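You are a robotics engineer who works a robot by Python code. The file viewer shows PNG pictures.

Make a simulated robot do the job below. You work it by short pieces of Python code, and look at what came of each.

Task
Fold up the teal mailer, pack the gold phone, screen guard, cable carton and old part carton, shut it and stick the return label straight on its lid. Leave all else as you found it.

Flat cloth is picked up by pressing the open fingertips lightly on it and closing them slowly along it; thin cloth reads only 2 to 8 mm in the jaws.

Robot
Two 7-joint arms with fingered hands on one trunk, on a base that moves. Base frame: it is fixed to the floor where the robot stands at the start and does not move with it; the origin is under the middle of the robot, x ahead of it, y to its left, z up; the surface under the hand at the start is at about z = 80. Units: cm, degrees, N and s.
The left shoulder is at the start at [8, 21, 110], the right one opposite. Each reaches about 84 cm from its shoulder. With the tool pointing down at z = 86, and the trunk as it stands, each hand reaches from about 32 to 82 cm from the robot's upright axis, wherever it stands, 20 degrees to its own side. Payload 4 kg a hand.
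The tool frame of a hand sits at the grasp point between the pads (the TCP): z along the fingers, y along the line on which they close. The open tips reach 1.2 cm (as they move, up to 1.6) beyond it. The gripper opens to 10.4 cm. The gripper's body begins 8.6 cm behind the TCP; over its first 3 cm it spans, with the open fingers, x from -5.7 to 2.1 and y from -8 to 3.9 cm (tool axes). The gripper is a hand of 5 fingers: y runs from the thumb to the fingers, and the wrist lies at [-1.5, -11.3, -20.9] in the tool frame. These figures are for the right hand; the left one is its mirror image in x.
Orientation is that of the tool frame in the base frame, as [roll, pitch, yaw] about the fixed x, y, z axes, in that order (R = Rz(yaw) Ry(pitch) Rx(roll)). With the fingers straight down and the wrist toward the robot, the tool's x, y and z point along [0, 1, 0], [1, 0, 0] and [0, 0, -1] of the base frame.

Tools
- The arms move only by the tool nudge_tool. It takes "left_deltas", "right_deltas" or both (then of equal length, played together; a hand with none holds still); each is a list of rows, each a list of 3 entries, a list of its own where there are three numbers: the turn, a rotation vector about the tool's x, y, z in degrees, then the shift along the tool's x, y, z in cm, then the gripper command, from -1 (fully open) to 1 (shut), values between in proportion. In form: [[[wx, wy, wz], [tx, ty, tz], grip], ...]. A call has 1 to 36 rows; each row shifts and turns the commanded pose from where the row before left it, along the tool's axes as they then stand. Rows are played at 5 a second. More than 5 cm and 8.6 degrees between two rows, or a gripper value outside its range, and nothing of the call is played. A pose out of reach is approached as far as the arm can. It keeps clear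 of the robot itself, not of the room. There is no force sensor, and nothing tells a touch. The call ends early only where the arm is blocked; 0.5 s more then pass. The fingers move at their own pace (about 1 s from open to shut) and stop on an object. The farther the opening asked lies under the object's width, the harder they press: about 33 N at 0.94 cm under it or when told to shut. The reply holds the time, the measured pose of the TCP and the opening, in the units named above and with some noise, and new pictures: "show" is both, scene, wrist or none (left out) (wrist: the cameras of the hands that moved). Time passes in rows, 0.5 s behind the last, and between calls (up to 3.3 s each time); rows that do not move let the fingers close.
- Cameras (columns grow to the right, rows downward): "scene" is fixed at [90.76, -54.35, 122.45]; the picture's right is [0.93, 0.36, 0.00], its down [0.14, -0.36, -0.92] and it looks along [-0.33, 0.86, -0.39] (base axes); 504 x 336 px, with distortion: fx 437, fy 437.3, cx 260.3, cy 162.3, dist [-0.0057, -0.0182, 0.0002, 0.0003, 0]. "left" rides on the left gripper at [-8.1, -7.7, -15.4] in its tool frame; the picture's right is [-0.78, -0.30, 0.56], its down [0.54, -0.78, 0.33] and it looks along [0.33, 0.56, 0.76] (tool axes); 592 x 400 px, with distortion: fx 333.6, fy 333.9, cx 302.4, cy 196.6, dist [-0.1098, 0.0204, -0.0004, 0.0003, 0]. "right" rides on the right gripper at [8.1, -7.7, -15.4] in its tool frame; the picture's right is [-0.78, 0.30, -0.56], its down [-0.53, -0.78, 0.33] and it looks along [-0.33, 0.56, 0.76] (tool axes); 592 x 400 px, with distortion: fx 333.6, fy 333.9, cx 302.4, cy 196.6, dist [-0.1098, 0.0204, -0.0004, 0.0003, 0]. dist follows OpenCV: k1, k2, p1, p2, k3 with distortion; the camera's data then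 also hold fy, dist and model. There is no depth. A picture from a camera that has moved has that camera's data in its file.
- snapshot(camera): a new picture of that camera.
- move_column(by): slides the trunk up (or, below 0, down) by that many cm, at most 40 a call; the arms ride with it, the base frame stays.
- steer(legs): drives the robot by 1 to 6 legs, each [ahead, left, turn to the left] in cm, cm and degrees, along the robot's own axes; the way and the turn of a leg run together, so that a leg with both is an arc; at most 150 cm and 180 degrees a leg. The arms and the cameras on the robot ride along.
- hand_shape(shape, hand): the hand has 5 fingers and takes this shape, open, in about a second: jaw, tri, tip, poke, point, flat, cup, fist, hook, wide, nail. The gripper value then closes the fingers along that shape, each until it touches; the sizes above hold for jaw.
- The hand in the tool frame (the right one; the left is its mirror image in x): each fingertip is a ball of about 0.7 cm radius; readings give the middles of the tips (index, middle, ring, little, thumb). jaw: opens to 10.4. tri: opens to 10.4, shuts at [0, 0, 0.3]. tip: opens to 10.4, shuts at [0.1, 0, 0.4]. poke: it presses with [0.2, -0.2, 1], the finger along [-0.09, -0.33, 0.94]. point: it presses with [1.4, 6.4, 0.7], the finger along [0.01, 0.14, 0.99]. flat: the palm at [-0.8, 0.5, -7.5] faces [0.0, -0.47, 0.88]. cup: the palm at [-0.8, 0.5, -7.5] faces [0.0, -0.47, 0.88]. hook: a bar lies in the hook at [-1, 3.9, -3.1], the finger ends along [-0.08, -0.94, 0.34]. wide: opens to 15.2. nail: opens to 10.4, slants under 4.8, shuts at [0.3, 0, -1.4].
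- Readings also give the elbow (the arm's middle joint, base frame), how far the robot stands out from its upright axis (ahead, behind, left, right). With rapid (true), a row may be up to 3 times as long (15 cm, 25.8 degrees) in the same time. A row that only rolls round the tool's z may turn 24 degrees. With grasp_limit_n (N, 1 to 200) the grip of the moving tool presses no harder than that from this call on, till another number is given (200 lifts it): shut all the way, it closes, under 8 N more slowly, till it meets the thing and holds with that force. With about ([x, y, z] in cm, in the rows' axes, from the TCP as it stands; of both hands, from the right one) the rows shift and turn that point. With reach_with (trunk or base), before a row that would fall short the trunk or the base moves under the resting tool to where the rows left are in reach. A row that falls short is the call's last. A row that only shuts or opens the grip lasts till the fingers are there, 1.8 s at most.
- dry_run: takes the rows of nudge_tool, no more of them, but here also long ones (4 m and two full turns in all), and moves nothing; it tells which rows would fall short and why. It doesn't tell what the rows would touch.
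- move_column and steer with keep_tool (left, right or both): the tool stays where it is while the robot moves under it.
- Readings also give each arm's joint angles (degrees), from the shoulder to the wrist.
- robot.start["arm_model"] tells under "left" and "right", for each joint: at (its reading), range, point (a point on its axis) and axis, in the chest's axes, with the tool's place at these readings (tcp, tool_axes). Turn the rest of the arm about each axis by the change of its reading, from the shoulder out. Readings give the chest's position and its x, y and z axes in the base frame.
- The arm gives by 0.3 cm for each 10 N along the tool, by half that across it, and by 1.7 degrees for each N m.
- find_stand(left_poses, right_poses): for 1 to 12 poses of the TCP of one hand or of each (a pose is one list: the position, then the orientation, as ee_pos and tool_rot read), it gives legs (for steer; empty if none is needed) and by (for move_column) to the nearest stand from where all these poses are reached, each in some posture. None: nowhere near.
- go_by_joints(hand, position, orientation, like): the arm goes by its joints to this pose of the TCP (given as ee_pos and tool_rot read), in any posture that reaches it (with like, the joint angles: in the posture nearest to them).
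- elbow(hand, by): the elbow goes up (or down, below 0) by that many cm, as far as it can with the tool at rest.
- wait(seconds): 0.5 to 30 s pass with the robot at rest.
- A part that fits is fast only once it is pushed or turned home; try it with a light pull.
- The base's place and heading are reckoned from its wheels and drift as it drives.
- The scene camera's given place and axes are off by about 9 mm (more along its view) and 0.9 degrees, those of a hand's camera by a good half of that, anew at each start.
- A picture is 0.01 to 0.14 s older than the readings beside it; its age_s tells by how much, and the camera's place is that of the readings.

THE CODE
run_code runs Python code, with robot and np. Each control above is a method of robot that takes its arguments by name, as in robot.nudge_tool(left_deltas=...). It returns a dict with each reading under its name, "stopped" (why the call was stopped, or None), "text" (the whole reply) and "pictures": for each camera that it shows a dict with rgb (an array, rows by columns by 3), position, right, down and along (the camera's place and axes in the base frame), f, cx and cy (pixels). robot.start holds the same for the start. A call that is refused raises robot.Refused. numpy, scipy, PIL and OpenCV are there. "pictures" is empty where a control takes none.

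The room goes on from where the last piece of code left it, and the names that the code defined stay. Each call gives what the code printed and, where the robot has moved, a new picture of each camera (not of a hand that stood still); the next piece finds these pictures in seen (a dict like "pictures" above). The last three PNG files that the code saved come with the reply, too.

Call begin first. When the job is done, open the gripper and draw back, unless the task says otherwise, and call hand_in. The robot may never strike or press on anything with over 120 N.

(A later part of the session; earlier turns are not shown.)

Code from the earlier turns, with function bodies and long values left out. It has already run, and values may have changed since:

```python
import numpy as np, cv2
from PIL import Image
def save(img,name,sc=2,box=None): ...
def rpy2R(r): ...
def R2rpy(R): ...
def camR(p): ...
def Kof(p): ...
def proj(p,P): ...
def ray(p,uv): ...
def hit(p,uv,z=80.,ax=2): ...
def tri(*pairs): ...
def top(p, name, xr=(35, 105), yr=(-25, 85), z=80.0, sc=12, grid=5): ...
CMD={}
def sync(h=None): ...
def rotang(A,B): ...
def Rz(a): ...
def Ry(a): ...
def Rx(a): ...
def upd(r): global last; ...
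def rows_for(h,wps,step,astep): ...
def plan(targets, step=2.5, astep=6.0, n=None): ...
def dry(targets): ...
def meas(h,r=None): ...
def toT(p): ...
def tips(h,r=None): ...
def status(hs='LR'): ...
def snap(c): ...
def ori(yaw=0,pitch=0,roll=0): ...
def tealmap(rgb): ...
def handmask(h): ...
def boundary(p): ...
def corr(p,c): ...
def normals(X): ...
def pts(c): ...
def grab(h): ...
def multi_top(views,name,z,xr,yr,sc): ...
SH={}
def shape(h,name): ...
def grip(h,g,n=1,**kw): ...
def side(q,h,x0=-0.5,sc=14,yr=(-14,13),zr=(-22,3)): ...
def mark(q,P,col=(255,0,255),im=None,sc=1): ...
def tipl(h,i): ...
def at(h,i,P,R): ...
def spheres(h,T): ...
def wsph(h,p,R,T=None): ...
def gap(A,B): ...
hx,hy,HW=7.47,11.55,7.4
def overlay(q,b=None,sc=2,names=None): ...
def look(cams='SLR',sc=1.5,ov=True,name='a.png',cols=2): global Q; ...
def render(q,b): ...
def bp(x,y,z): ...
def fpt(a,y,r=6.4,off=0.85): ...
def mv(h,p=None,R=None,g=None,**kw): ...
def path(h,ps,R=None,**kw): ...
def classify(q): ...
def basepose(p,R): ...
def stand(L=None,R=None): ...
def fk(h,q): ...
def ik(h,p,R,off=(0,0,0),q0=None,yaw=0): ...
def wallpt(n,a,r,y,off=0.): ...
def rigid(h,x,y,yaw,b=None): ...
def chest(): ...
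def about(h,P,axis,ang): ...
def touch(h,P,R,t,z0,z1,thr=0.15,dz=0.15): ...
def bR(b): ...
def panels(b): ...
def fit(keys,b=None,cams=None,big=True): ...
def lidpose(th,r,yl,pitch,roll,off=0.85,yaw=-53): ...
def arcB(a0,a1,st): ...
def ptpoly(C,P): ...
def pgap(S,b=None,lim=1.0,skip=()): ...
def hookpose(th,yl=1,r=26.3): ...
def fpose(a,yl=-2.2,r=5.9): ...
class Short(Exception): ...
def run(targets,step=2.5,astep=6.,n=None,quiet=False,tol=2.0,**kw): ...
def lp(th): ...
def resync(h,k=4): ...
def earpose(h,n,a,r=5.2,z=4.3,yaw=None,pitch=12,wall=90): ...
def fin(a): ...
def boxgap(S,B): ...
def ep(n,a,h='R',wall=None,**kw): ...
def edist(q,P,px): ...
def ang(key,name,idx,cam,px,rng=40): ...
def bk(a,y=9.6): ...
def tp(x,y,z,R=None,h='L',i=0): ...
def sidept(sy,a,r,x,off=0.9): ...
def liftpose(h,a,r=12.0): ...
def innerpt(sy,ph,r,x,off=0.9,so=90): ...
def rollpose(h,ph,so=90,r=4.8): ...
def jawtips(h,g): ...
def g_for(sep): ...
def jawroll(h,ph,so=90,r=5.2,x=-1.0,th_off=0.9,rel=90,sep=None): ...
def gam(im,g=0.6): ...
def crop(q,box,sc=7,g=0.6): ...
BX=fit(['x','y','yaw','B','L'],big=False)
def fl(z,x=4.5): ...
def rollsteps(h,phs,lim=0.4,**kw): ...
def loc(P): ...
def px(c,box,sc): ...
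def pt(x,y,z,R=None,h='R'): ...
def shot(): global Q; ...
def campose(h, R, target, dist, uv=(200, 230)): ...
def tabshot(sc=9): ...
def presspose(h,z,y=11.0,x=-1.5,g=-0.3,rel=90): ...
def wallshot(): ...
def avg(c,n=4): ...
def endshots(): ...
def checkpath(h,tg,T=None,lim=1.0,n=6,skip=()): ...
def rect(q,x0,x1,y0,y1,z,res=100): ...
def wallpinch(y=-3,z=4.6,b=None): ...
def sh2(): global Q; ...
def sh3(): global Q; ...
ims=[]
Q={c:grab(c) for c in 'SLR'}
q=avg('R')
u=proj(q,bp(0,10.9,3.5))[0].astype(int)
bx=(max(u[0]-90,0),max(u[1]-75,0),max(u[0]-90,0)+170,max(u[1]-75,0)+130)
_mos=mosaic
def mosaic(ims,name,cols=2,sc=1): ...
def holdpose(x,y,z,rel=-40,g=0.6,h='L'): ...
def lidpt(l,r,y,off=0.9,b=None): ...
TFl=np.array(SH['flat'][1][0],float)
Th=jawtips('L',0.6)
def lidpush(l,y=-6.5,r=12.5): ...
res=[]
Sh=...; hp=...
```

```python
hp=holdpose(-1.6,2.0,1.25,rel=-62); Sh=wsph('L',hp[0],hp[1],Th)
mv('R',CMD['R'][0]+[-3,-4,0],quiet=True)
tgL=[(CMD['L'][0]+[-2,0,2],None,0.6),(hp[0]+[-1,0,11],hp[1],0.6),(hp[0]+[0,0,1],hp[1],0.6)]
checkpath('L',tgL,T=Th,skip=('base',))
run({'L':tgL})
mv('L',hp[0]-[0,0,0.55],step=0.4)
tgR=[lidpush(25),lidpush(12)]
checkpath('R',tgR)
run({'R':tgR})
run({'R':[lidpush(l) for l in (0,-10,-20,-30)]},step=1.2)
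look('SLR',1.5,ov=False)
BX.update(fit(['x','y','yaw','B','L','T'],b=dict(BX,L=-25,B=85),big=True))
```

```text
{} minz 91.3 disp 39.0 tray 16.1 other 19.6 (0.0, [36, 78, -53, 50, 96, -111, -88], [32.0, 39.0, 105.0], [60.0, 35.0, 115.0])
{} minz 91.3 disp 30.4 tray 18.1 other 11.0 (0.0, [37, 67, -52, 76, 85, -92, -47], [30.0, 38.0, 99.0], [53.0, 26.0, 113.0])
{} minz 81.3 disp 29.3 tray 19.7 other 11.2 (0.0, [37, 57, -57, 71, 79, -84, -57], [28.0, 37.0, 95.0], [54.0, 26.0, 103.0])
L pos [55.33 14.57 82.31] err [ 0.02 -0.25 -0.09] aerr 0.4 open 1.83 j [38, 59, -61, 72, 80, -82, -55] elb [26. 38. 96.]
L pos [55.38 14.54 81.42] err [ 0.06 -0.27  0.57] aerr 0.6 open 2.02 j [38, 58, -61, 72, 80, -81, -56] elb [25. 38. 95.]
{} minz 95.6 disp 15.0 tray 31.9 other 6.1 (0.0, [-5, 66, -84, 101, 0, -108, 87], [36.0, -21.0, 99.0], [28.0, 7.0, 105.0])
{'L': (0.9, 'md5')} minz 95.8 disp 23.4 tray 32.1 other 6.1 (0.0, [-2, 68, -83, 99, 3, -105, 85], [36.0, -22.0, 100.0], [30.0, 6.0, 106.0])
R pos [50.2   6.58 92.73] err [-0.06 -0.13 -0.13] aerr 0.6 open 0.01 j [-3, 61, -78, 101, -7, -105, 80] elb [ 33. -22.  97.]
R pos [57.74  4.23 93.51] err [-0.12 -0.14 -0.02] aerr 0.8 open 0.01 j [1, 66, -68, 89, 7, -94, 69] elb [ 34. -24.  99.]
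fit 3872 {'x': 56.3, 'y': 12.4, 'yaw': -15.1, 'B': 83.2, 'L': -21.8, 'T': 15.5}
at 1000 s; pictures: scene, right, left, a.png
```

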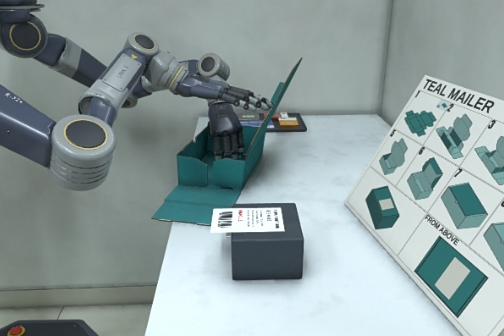

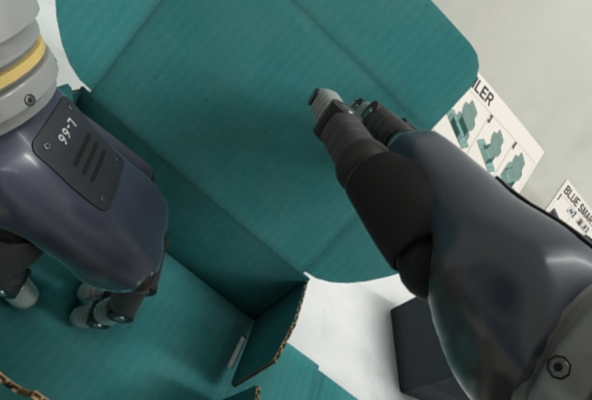

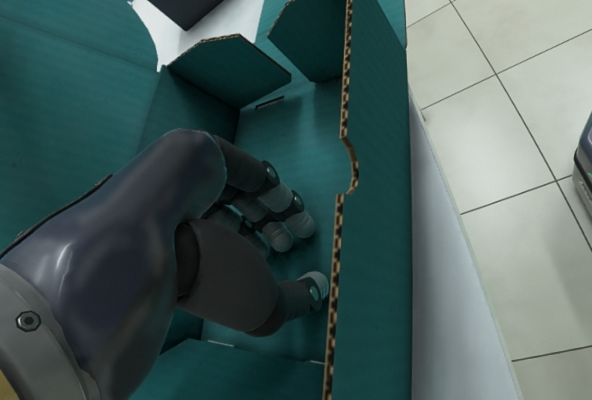

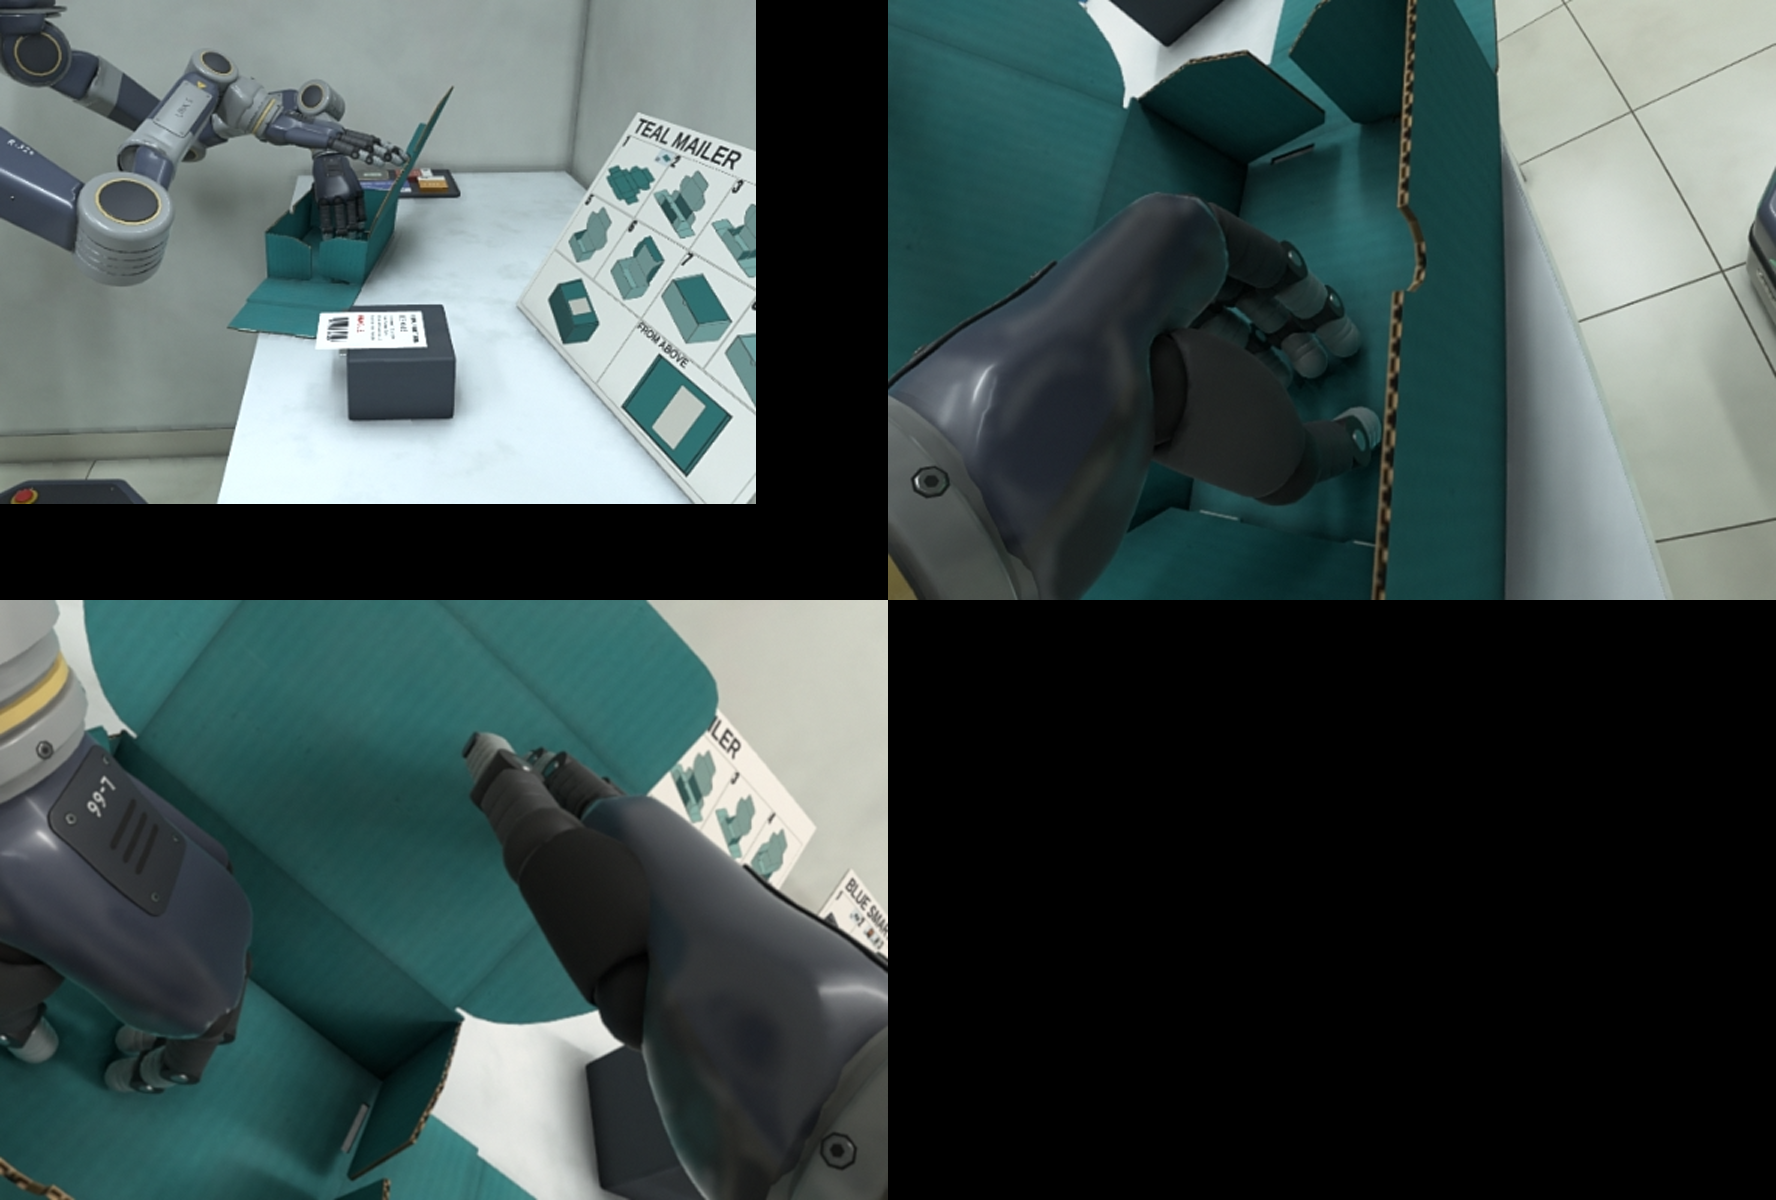

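```python
run({'R':[lidpush(l,r=12) for l in (-30,-37,-44)]},step=1.0)
qa=grab('S')
run({'R':[lidpush(l,r=12) for l in (-30,-10,10)]},step=1.5)
look('SLR',1.5,ov=False)
BX.update(fit(['x','y','yaw','B','L','T'],b=dict(BX,L=-18,B=84),big=True))
mosaic([crop(qa,(140,30,340,240),4,1),crop(Q['S'],(140,30,340,240),4,1)],'f.png')
```

```text
R pos [61.29  3.14 91.09] err [-0.13 -0.14 -0.04] aerr 0.9 open 0.01 j [3, 66, -67, 81, 11, -86, 65] elb [ 34. -24.  99.]
R pos [52.73  5.74 92.56] err [-0.07 -0.15 -0.11] aerr 0.8 open 0.01 j [0, 61, -77, 98, -6, -99, 78] elb [ 33. -24.  97.]
fit 4443 {'x': 56.2, 'y': 12.4, 'yaw': -15.0, 'B': 80.8, 'L': -21.6, 'T': 20.5}
at 1004 s; pictures: scene, right, a.png, f.png
```

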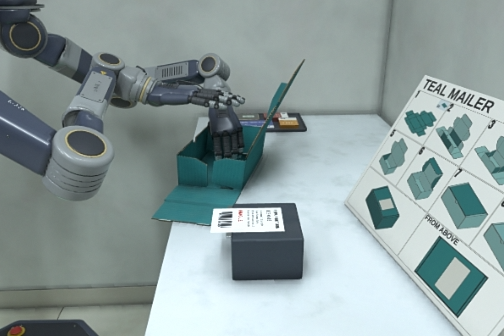

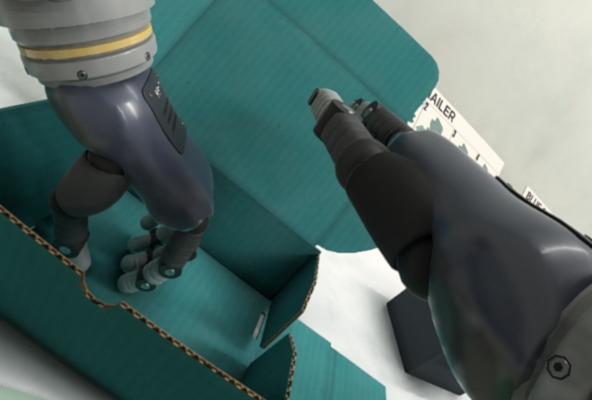

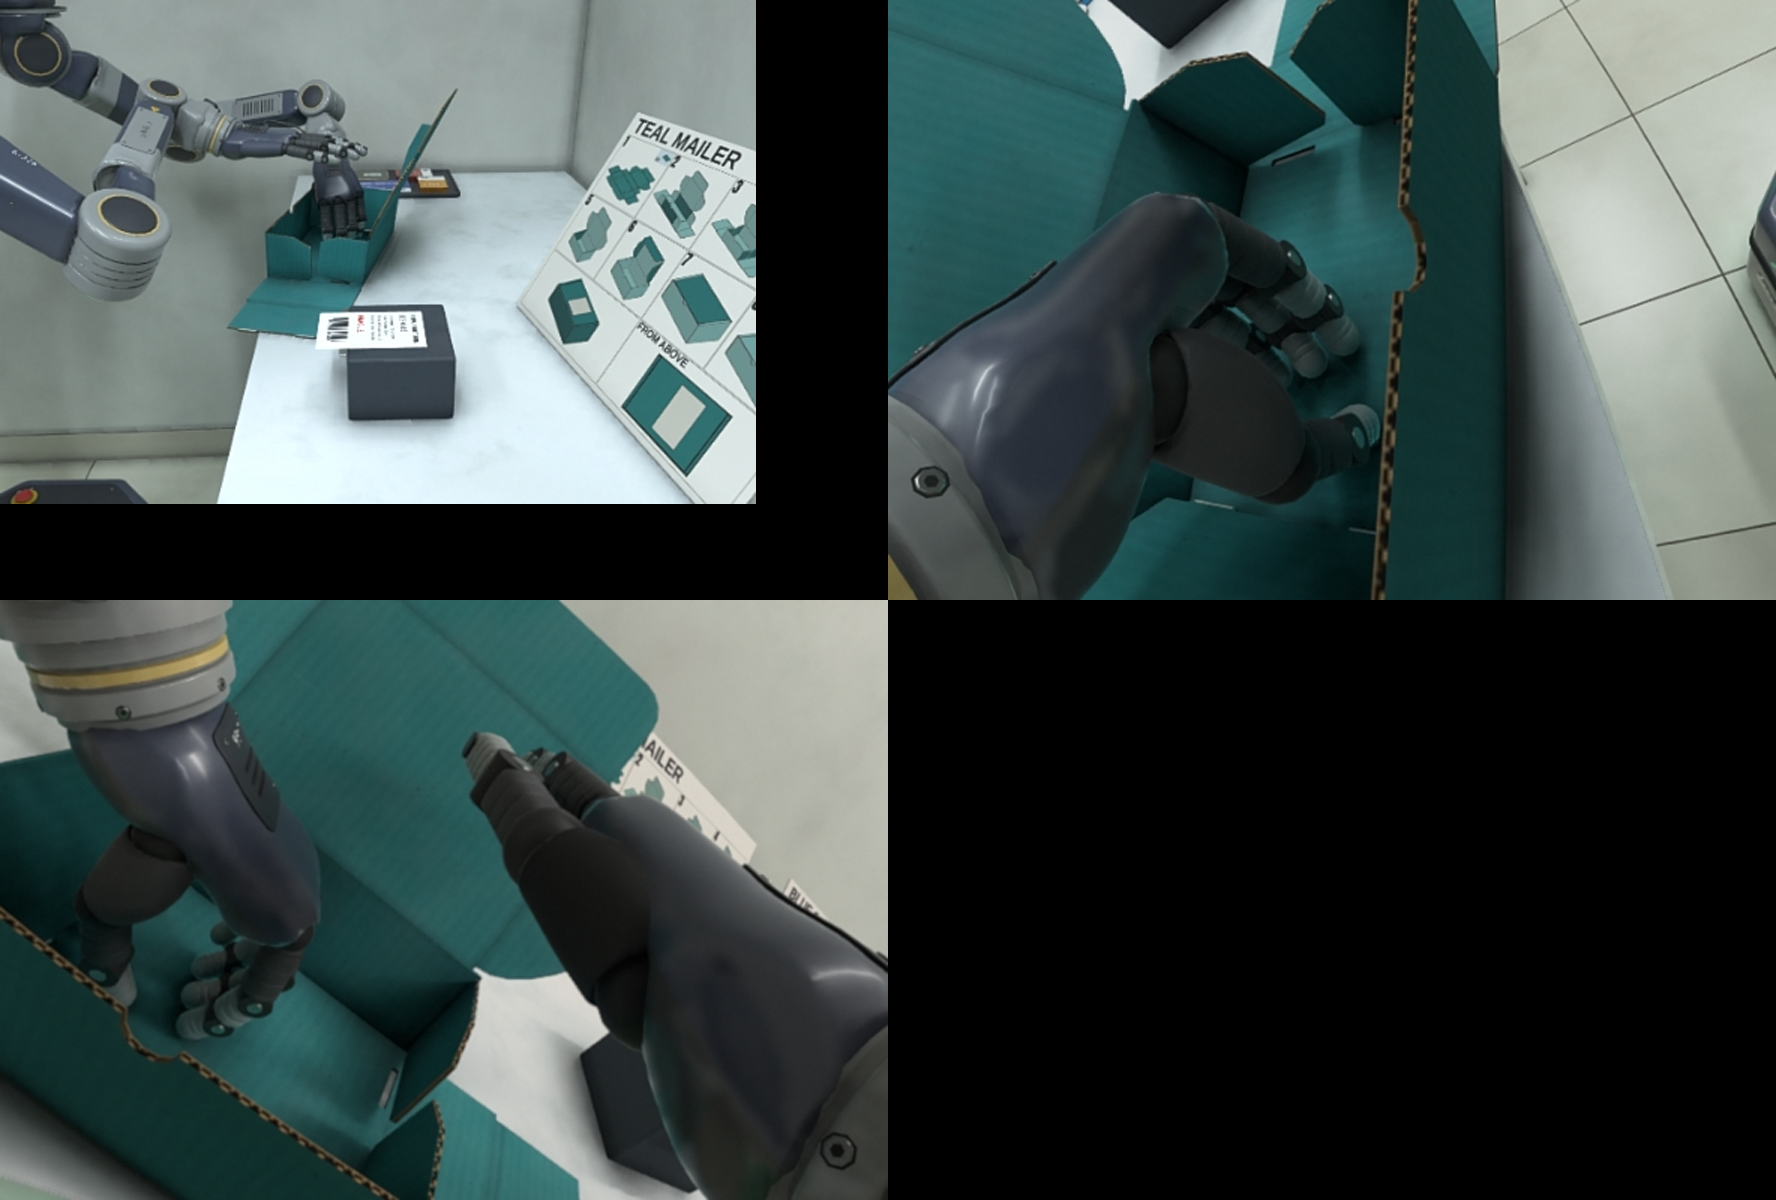

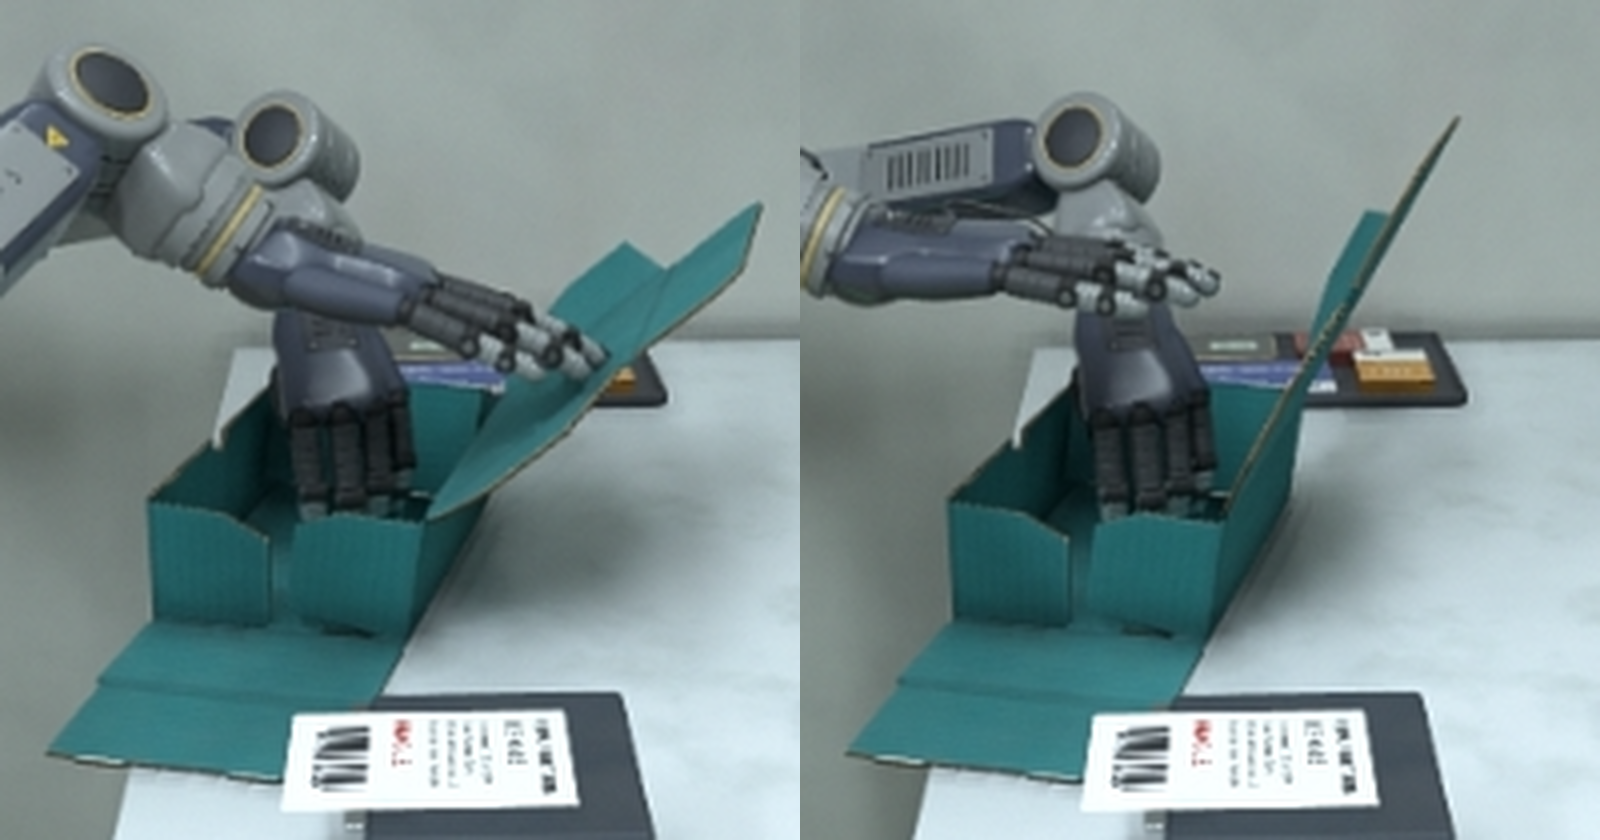

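```python
BX.update(B=82,L=-19,T=6)
RF=ori(BX['yaw']+45,19)
tgR=[(CMD['R'][0]+[-3,-7,0],None,None),fl(12,3.5),fl(9,4.8)]
checkpath('R',tgR)
run({'R':tgR})
mv('R',*fl(7.6,4.8),step=0.8,quiet=True)
for z,x in ((6.9,4.4),(6.2,3.9)):
    mv('R',*fl(z,x),step=0.2)
mv('L',CMD['L'][0]+[0,0,11],step=2,quiet=True)
t=presspose('L',11,y=11.4,x=-1.5); 
print(ik('L',t[0],t[1]))
look('SLR',1.5,ov=False)
BX.update(fit(['x','y','yaw','B','L'],b=dict(BX,B=89),big=True))
look('SLR',1.5)
```

```text
{} minz 96.5 disp 16.9 tray 32.9 other 6.2 (0.0, [14, 58, -82, 113, -5, -102, 74], [32.0, -30.0, 95.0], [30.0, -2.0, 106.0])
{} minz 91.4 disp 16.1 tray 37.1 other 7.2 (0.0, [40, 64, -94, 115, 22, -59, 53], [27.0, -41.0, 98.0], [34.0, -12.0, 103.0])
{} minz 88.4 disp 14.0 tray 36.8 other 6.6 (0.0, [41, 66, -101, 111, 18, -52, 58], [28.0, -41.0, 99.0], [35.0, -12.0, 100.0])
R pos [49.63 -2.07 83.7 ] err [-0.11 -0.15 -0.21] aerr 0.6 open 0.01 j [44, 56, -97, 112, 16, -53, 49] elb [ 23. -40.  95.]
R pos [49.28 -1.85 81.66] err [-0.07 -0.04 -0.15] aerr 0.6 open 0.01 j [46, 53, -99, 111, 12, -51, 49] elb [ 22. -40.  94.]
R pos [48.81 -1.63 81.35] err [-0.06  0.06  0.24] aerr 1.5 open 0.01 j [46, 52, -101, 111, 9, -50, 50] elb [ 21. -40.  94.]
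(0.0, [31, 82, -54, 31, 92, -110, -101], [34.0, 37.0, 106.0], [63.0, 38.0, 112.0])
fit 6385 {'x': 56.5, 'y': 12.2, 'yaw': -13.9, 'B': 90.6, 'L': -19.1}
at 1013 s; pictures: scene, right, left, a.png
```

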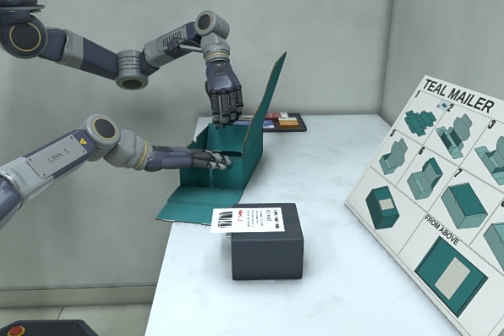

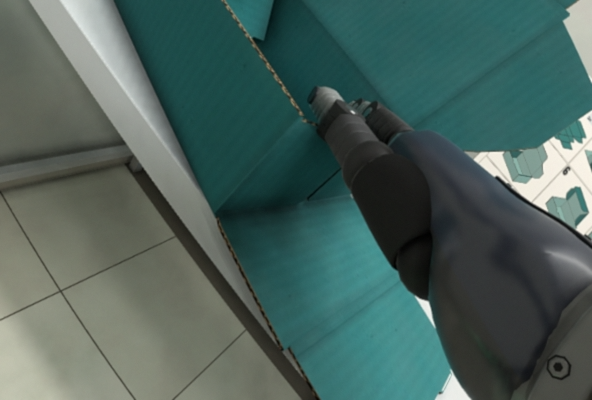

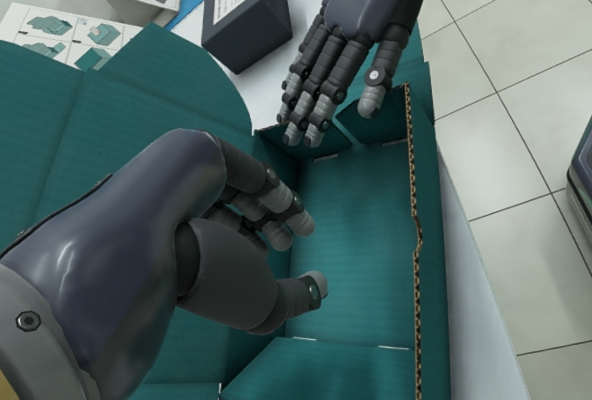

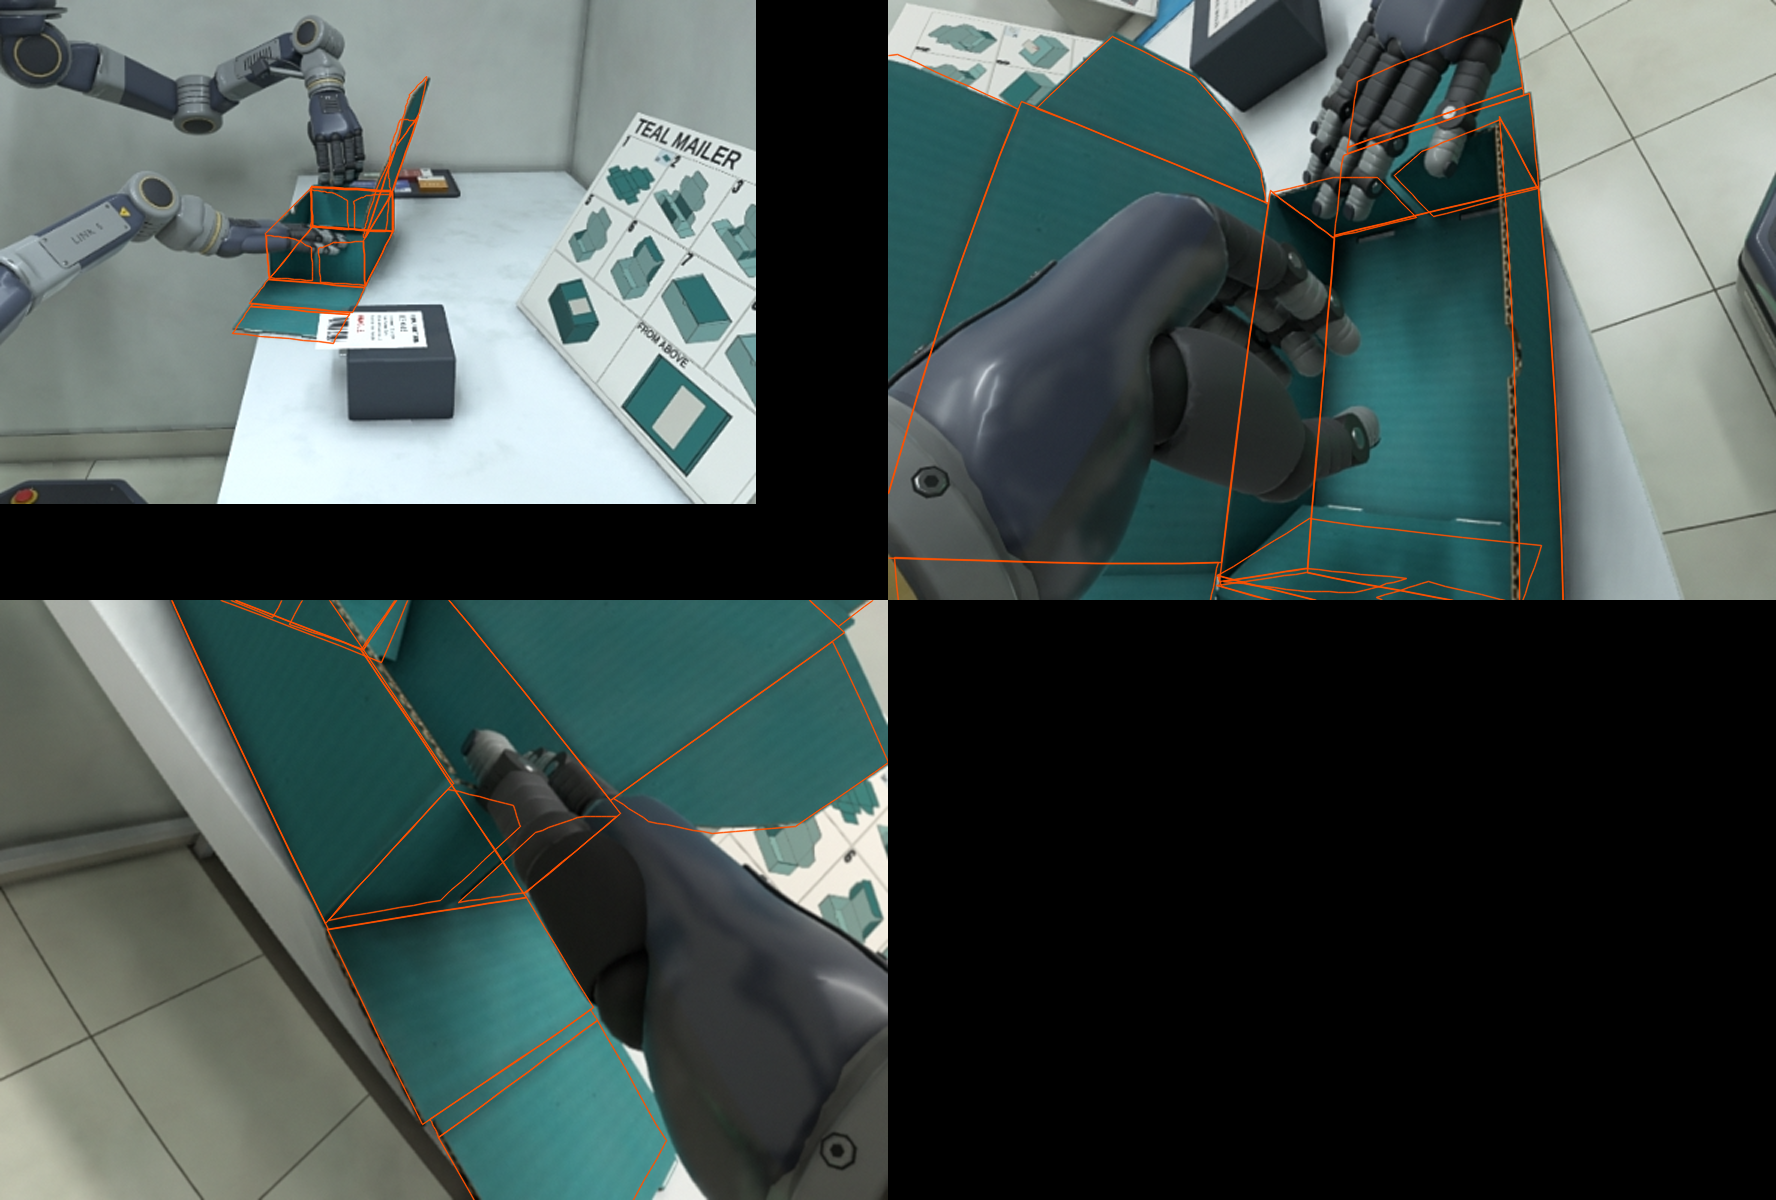

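```python
def presspose(h,z,y=11.0,x=-1.5,g=-0.3,rel=90,pitch=0):
    sy=1 if h=='L' else -1; R=ori(BX['yaw']-sy*rel,pitch); T=jawtips(h,g); t=(T[0]+T[1])/2
    return (bp(x,sy*y,z)-R@t,R,g)
t=presspose('L',10.5,y=11.5,x=-2.2,pitch=5); print(ik('L',t[0],t[1]))
checkpath('L',[t],T=jawtips('L',-0.3))
mv('L',*t)
q=avg('L'); Q['L']=q; u=proj(q,bp(-7.2,11.2,7.8))[0].astype(int); bL_=(u[0]-50,u[1]-25,u[0]+30,u[1]+45); print(bL_, loc(q['position']))
im=crop(q,bL_,14)
for y,c in ((11.0,(255,80,0)),(11.5,(255,255,0))):
    uu=proj(q,[bp(x,y,8.0) for x in np.linspace(-7.2,0,8)]); cv2.polylines(im,[np.round((uu-bL_[:2]+.5)*14-.5).astype(np.int32)],False,c,1,cv2.LINE_AA)
Image.fromarray(im).save('f.png'); print(loc(tips('L')[:2]))
```

```text
(0.0, [33, 80, -52, 30, 94, -111, -101], [33.0, 38.0, 105.0], [62.0, 40.0, 111.0])
{} minz 89.3 disp 31.3 tray 10.3 other 9.2 (0.0, [33, 80, -52, 30, 94, -111, -101], [33.0, 38.0, 105.0], [62.0, 40.0, 111.0])
L pos [57.79 27.75 90.55] err [-0.02 -0.08 -0.11] aerr 0.2 open 6.77 j [33, 80, -53, 33, 95, -110, -100] elb [ 31.  38. 105.]
(np.int64(311), np.int64(152), np.int64(391), np.int64(222)) [-10.61  24.81  25.28]
[[-3.09 11.23 10.39]
 [-1.38 11.28 10.38]]
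at 1015 s; pictures: scene, left, f.png
```

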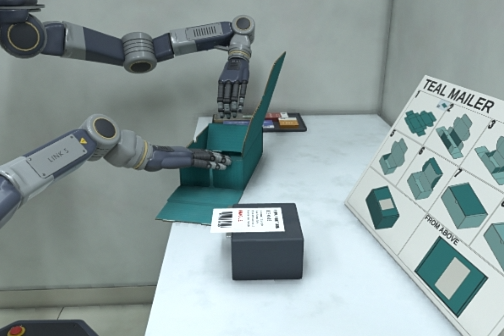

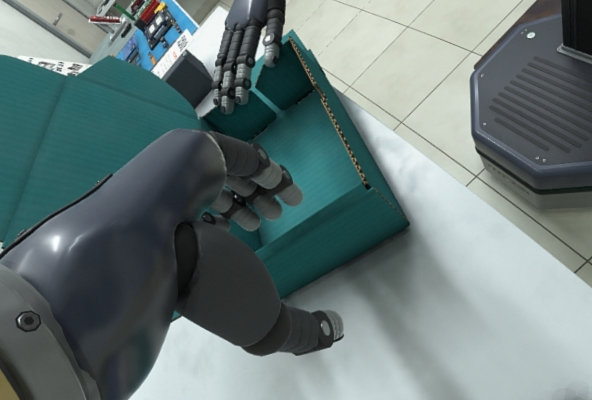

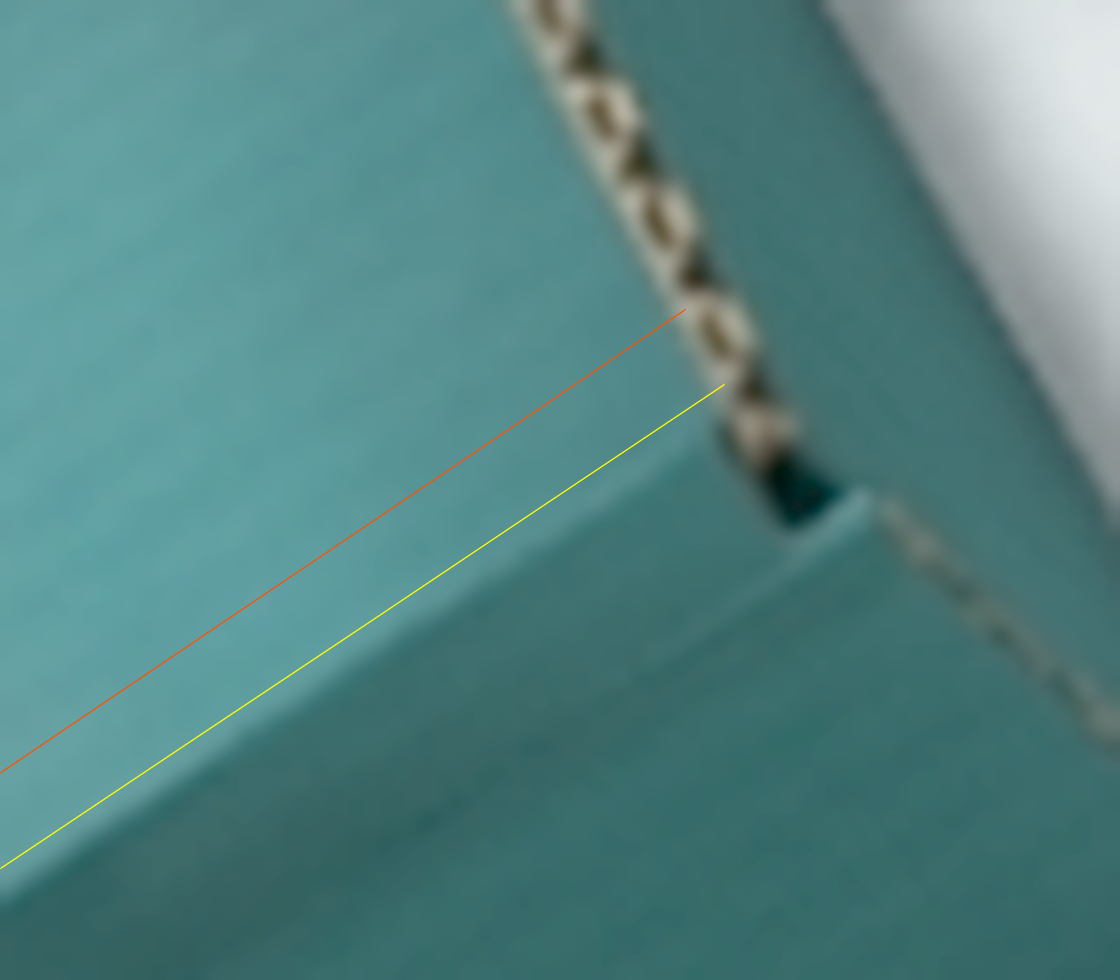

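```python
ims=[]
def sh4():
    global Q
    Q={c:grab(c) for c in 'SLR'}
    ims.append(crop(Q['S'],(195,112,255,162),10)); ims.append(crop(Q['L'],(320,140,400,210),7)); ims.append(crop(Q['R'],(220,0,300,70),7))
mv('L',*presspose('L',9.0,y=11.88,x=-2.2,pitch=5),step=0.8,quiet=True); print(loc(tips('L')[:2]).tolist()); sh4()
for z,y in ((8.4,11.8),(7.9,11.55),(7.5,11.45)):
    mv('L',*presspose('L',z,y=y,x=-2.2,pitch=5),step=0.25); print(loc(tips('L')[:2]).tolist()); sh4()
mosaic(ims,'f.png',cols=3)
```

```text
[[-2.99, 11.48, 8.94], [-1.28, 11.53, 8.93]]
L pos [57.82 27.74 88.82] err [-0.07 -0.38  0.26] aerr 0.2 open 6.86 j [33, 78, -53, 32, 94, -109, -102] elb [ 31.  38. 104.]
[[-3.07, 11.23, 8.65], [-1.36, 11.27, 8.65]]
L pos [57.79 27.52 88.44] err [-0.04 -0.35  0.38] aerr 0.6 open 6.86 j [33, 77, -53, 32, 94, -109, -102] elb [ 30.  38. 104.]
[[-3.07, 11.01, 8.29], [-1.36, 11.05, 8.29]]
L pos [57.72 27.21 88.05] err [-0.08 -0.57  0.39] aerr 0.7 open 7.04 j [33, 77, -53, 32, 93, -108, -102] elb [ 31.  38. 104.]
[[-2.97, 10.56, 7.93], [-1.37, 10.48, 7.78]]
at 1019 s; pictures: scene, left, f.png
```

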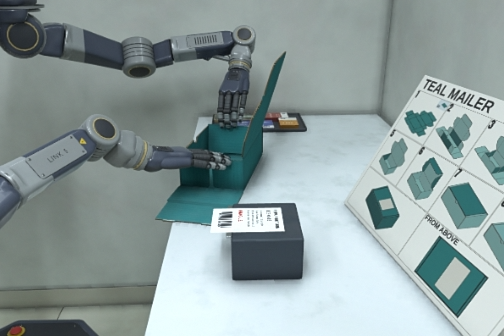

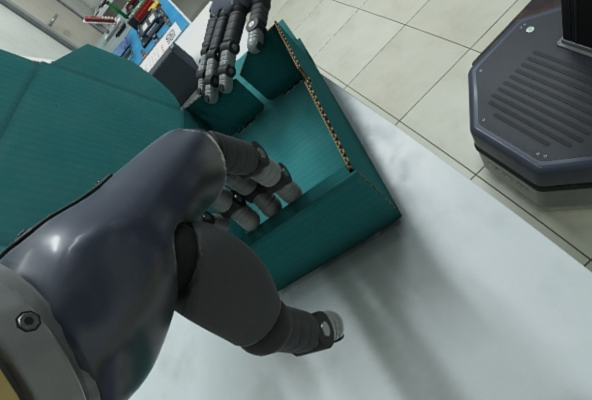

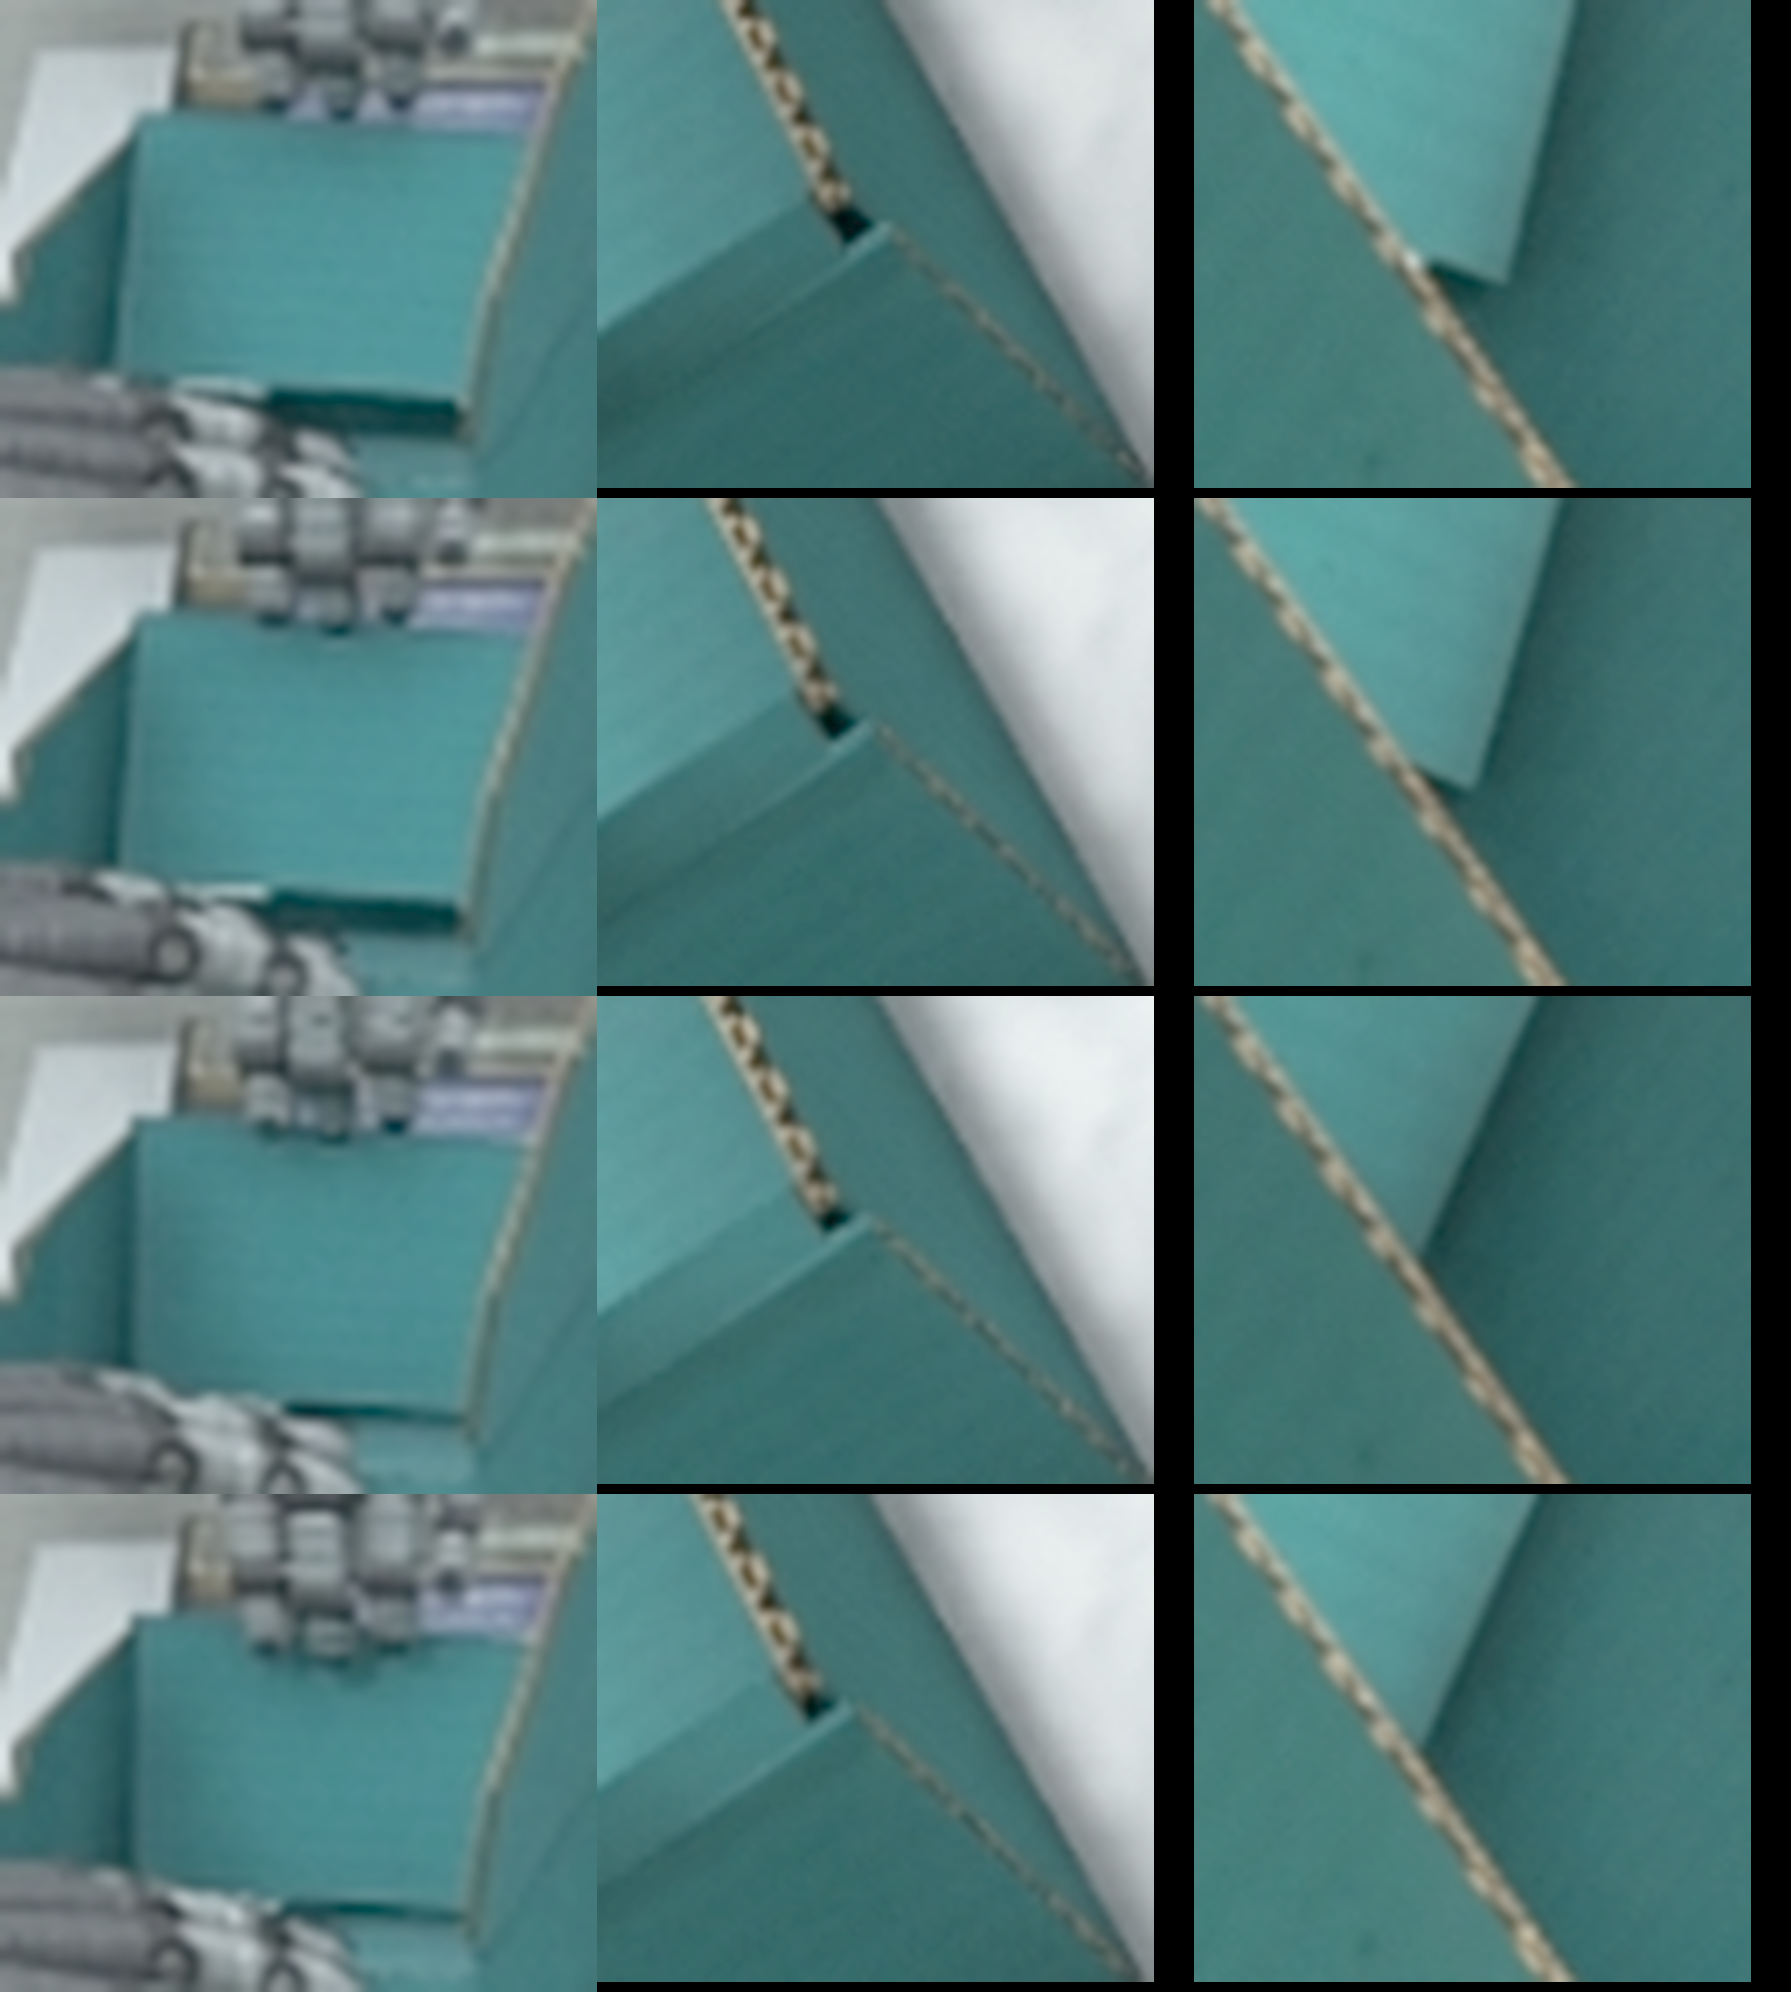

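```python
mv('L',CMD['L'][0]+[0,0,1.8],step=0.6,quiet=True)
mv('L',*presspose('L',9.1,y=11.8,x=-2.2,pitch=5),step=0.8,quiet=True); print(loc(tips('L')[:2]).tolist())
ims=[]; sh4()
for z,y in ((8.3,11.8),(7.8,11.8),(7.4,11.8)):
    mv('L',*presspose('L',z,y=y,x=-2.2,pitch=5),step=0.25); print(loc(tips('L')[:2]).tolist()); sh4()
mosaic(ims,'f.png',cols=3)
```

```text
[[-2.82, 11.4, 9.25], [-1.23, 11.26, 9.3]]
L pos [57.82 27.7  88.64] err [-0.06 -0.42  0.18] aerr 0.4 open 6.9 j [33, 78, -53, 31, 93, -109, -102] elb [ 31.  38. 105.]
[[-3.08, 11.15, 8.4], [-1.35, 11.16, 8.51]]
L pos [57.81 27.53 88.19] err [-0.07 -0.59  0.23] aerr 0.4 open 6.98 j [33, 77, -53, 31, 92, -109, -103] elb [ 31.  37. 104.]
[[-3.06, 10.9, 7.94], [-1.31, 10.83, 8.03]]
L pos [57.83 27.47 88.  ] err [-0.06 -0.65  0.44] aerr 0.4 open 6.99 j [32, 77, -53, 31, 92, -109, -103] elb [ 31.  38. 104.]
[[-3.03, 10.84, 7.77], [-1.25, 10.83, 7.8]]
at 1025 s; pictures: scene, f.png
```

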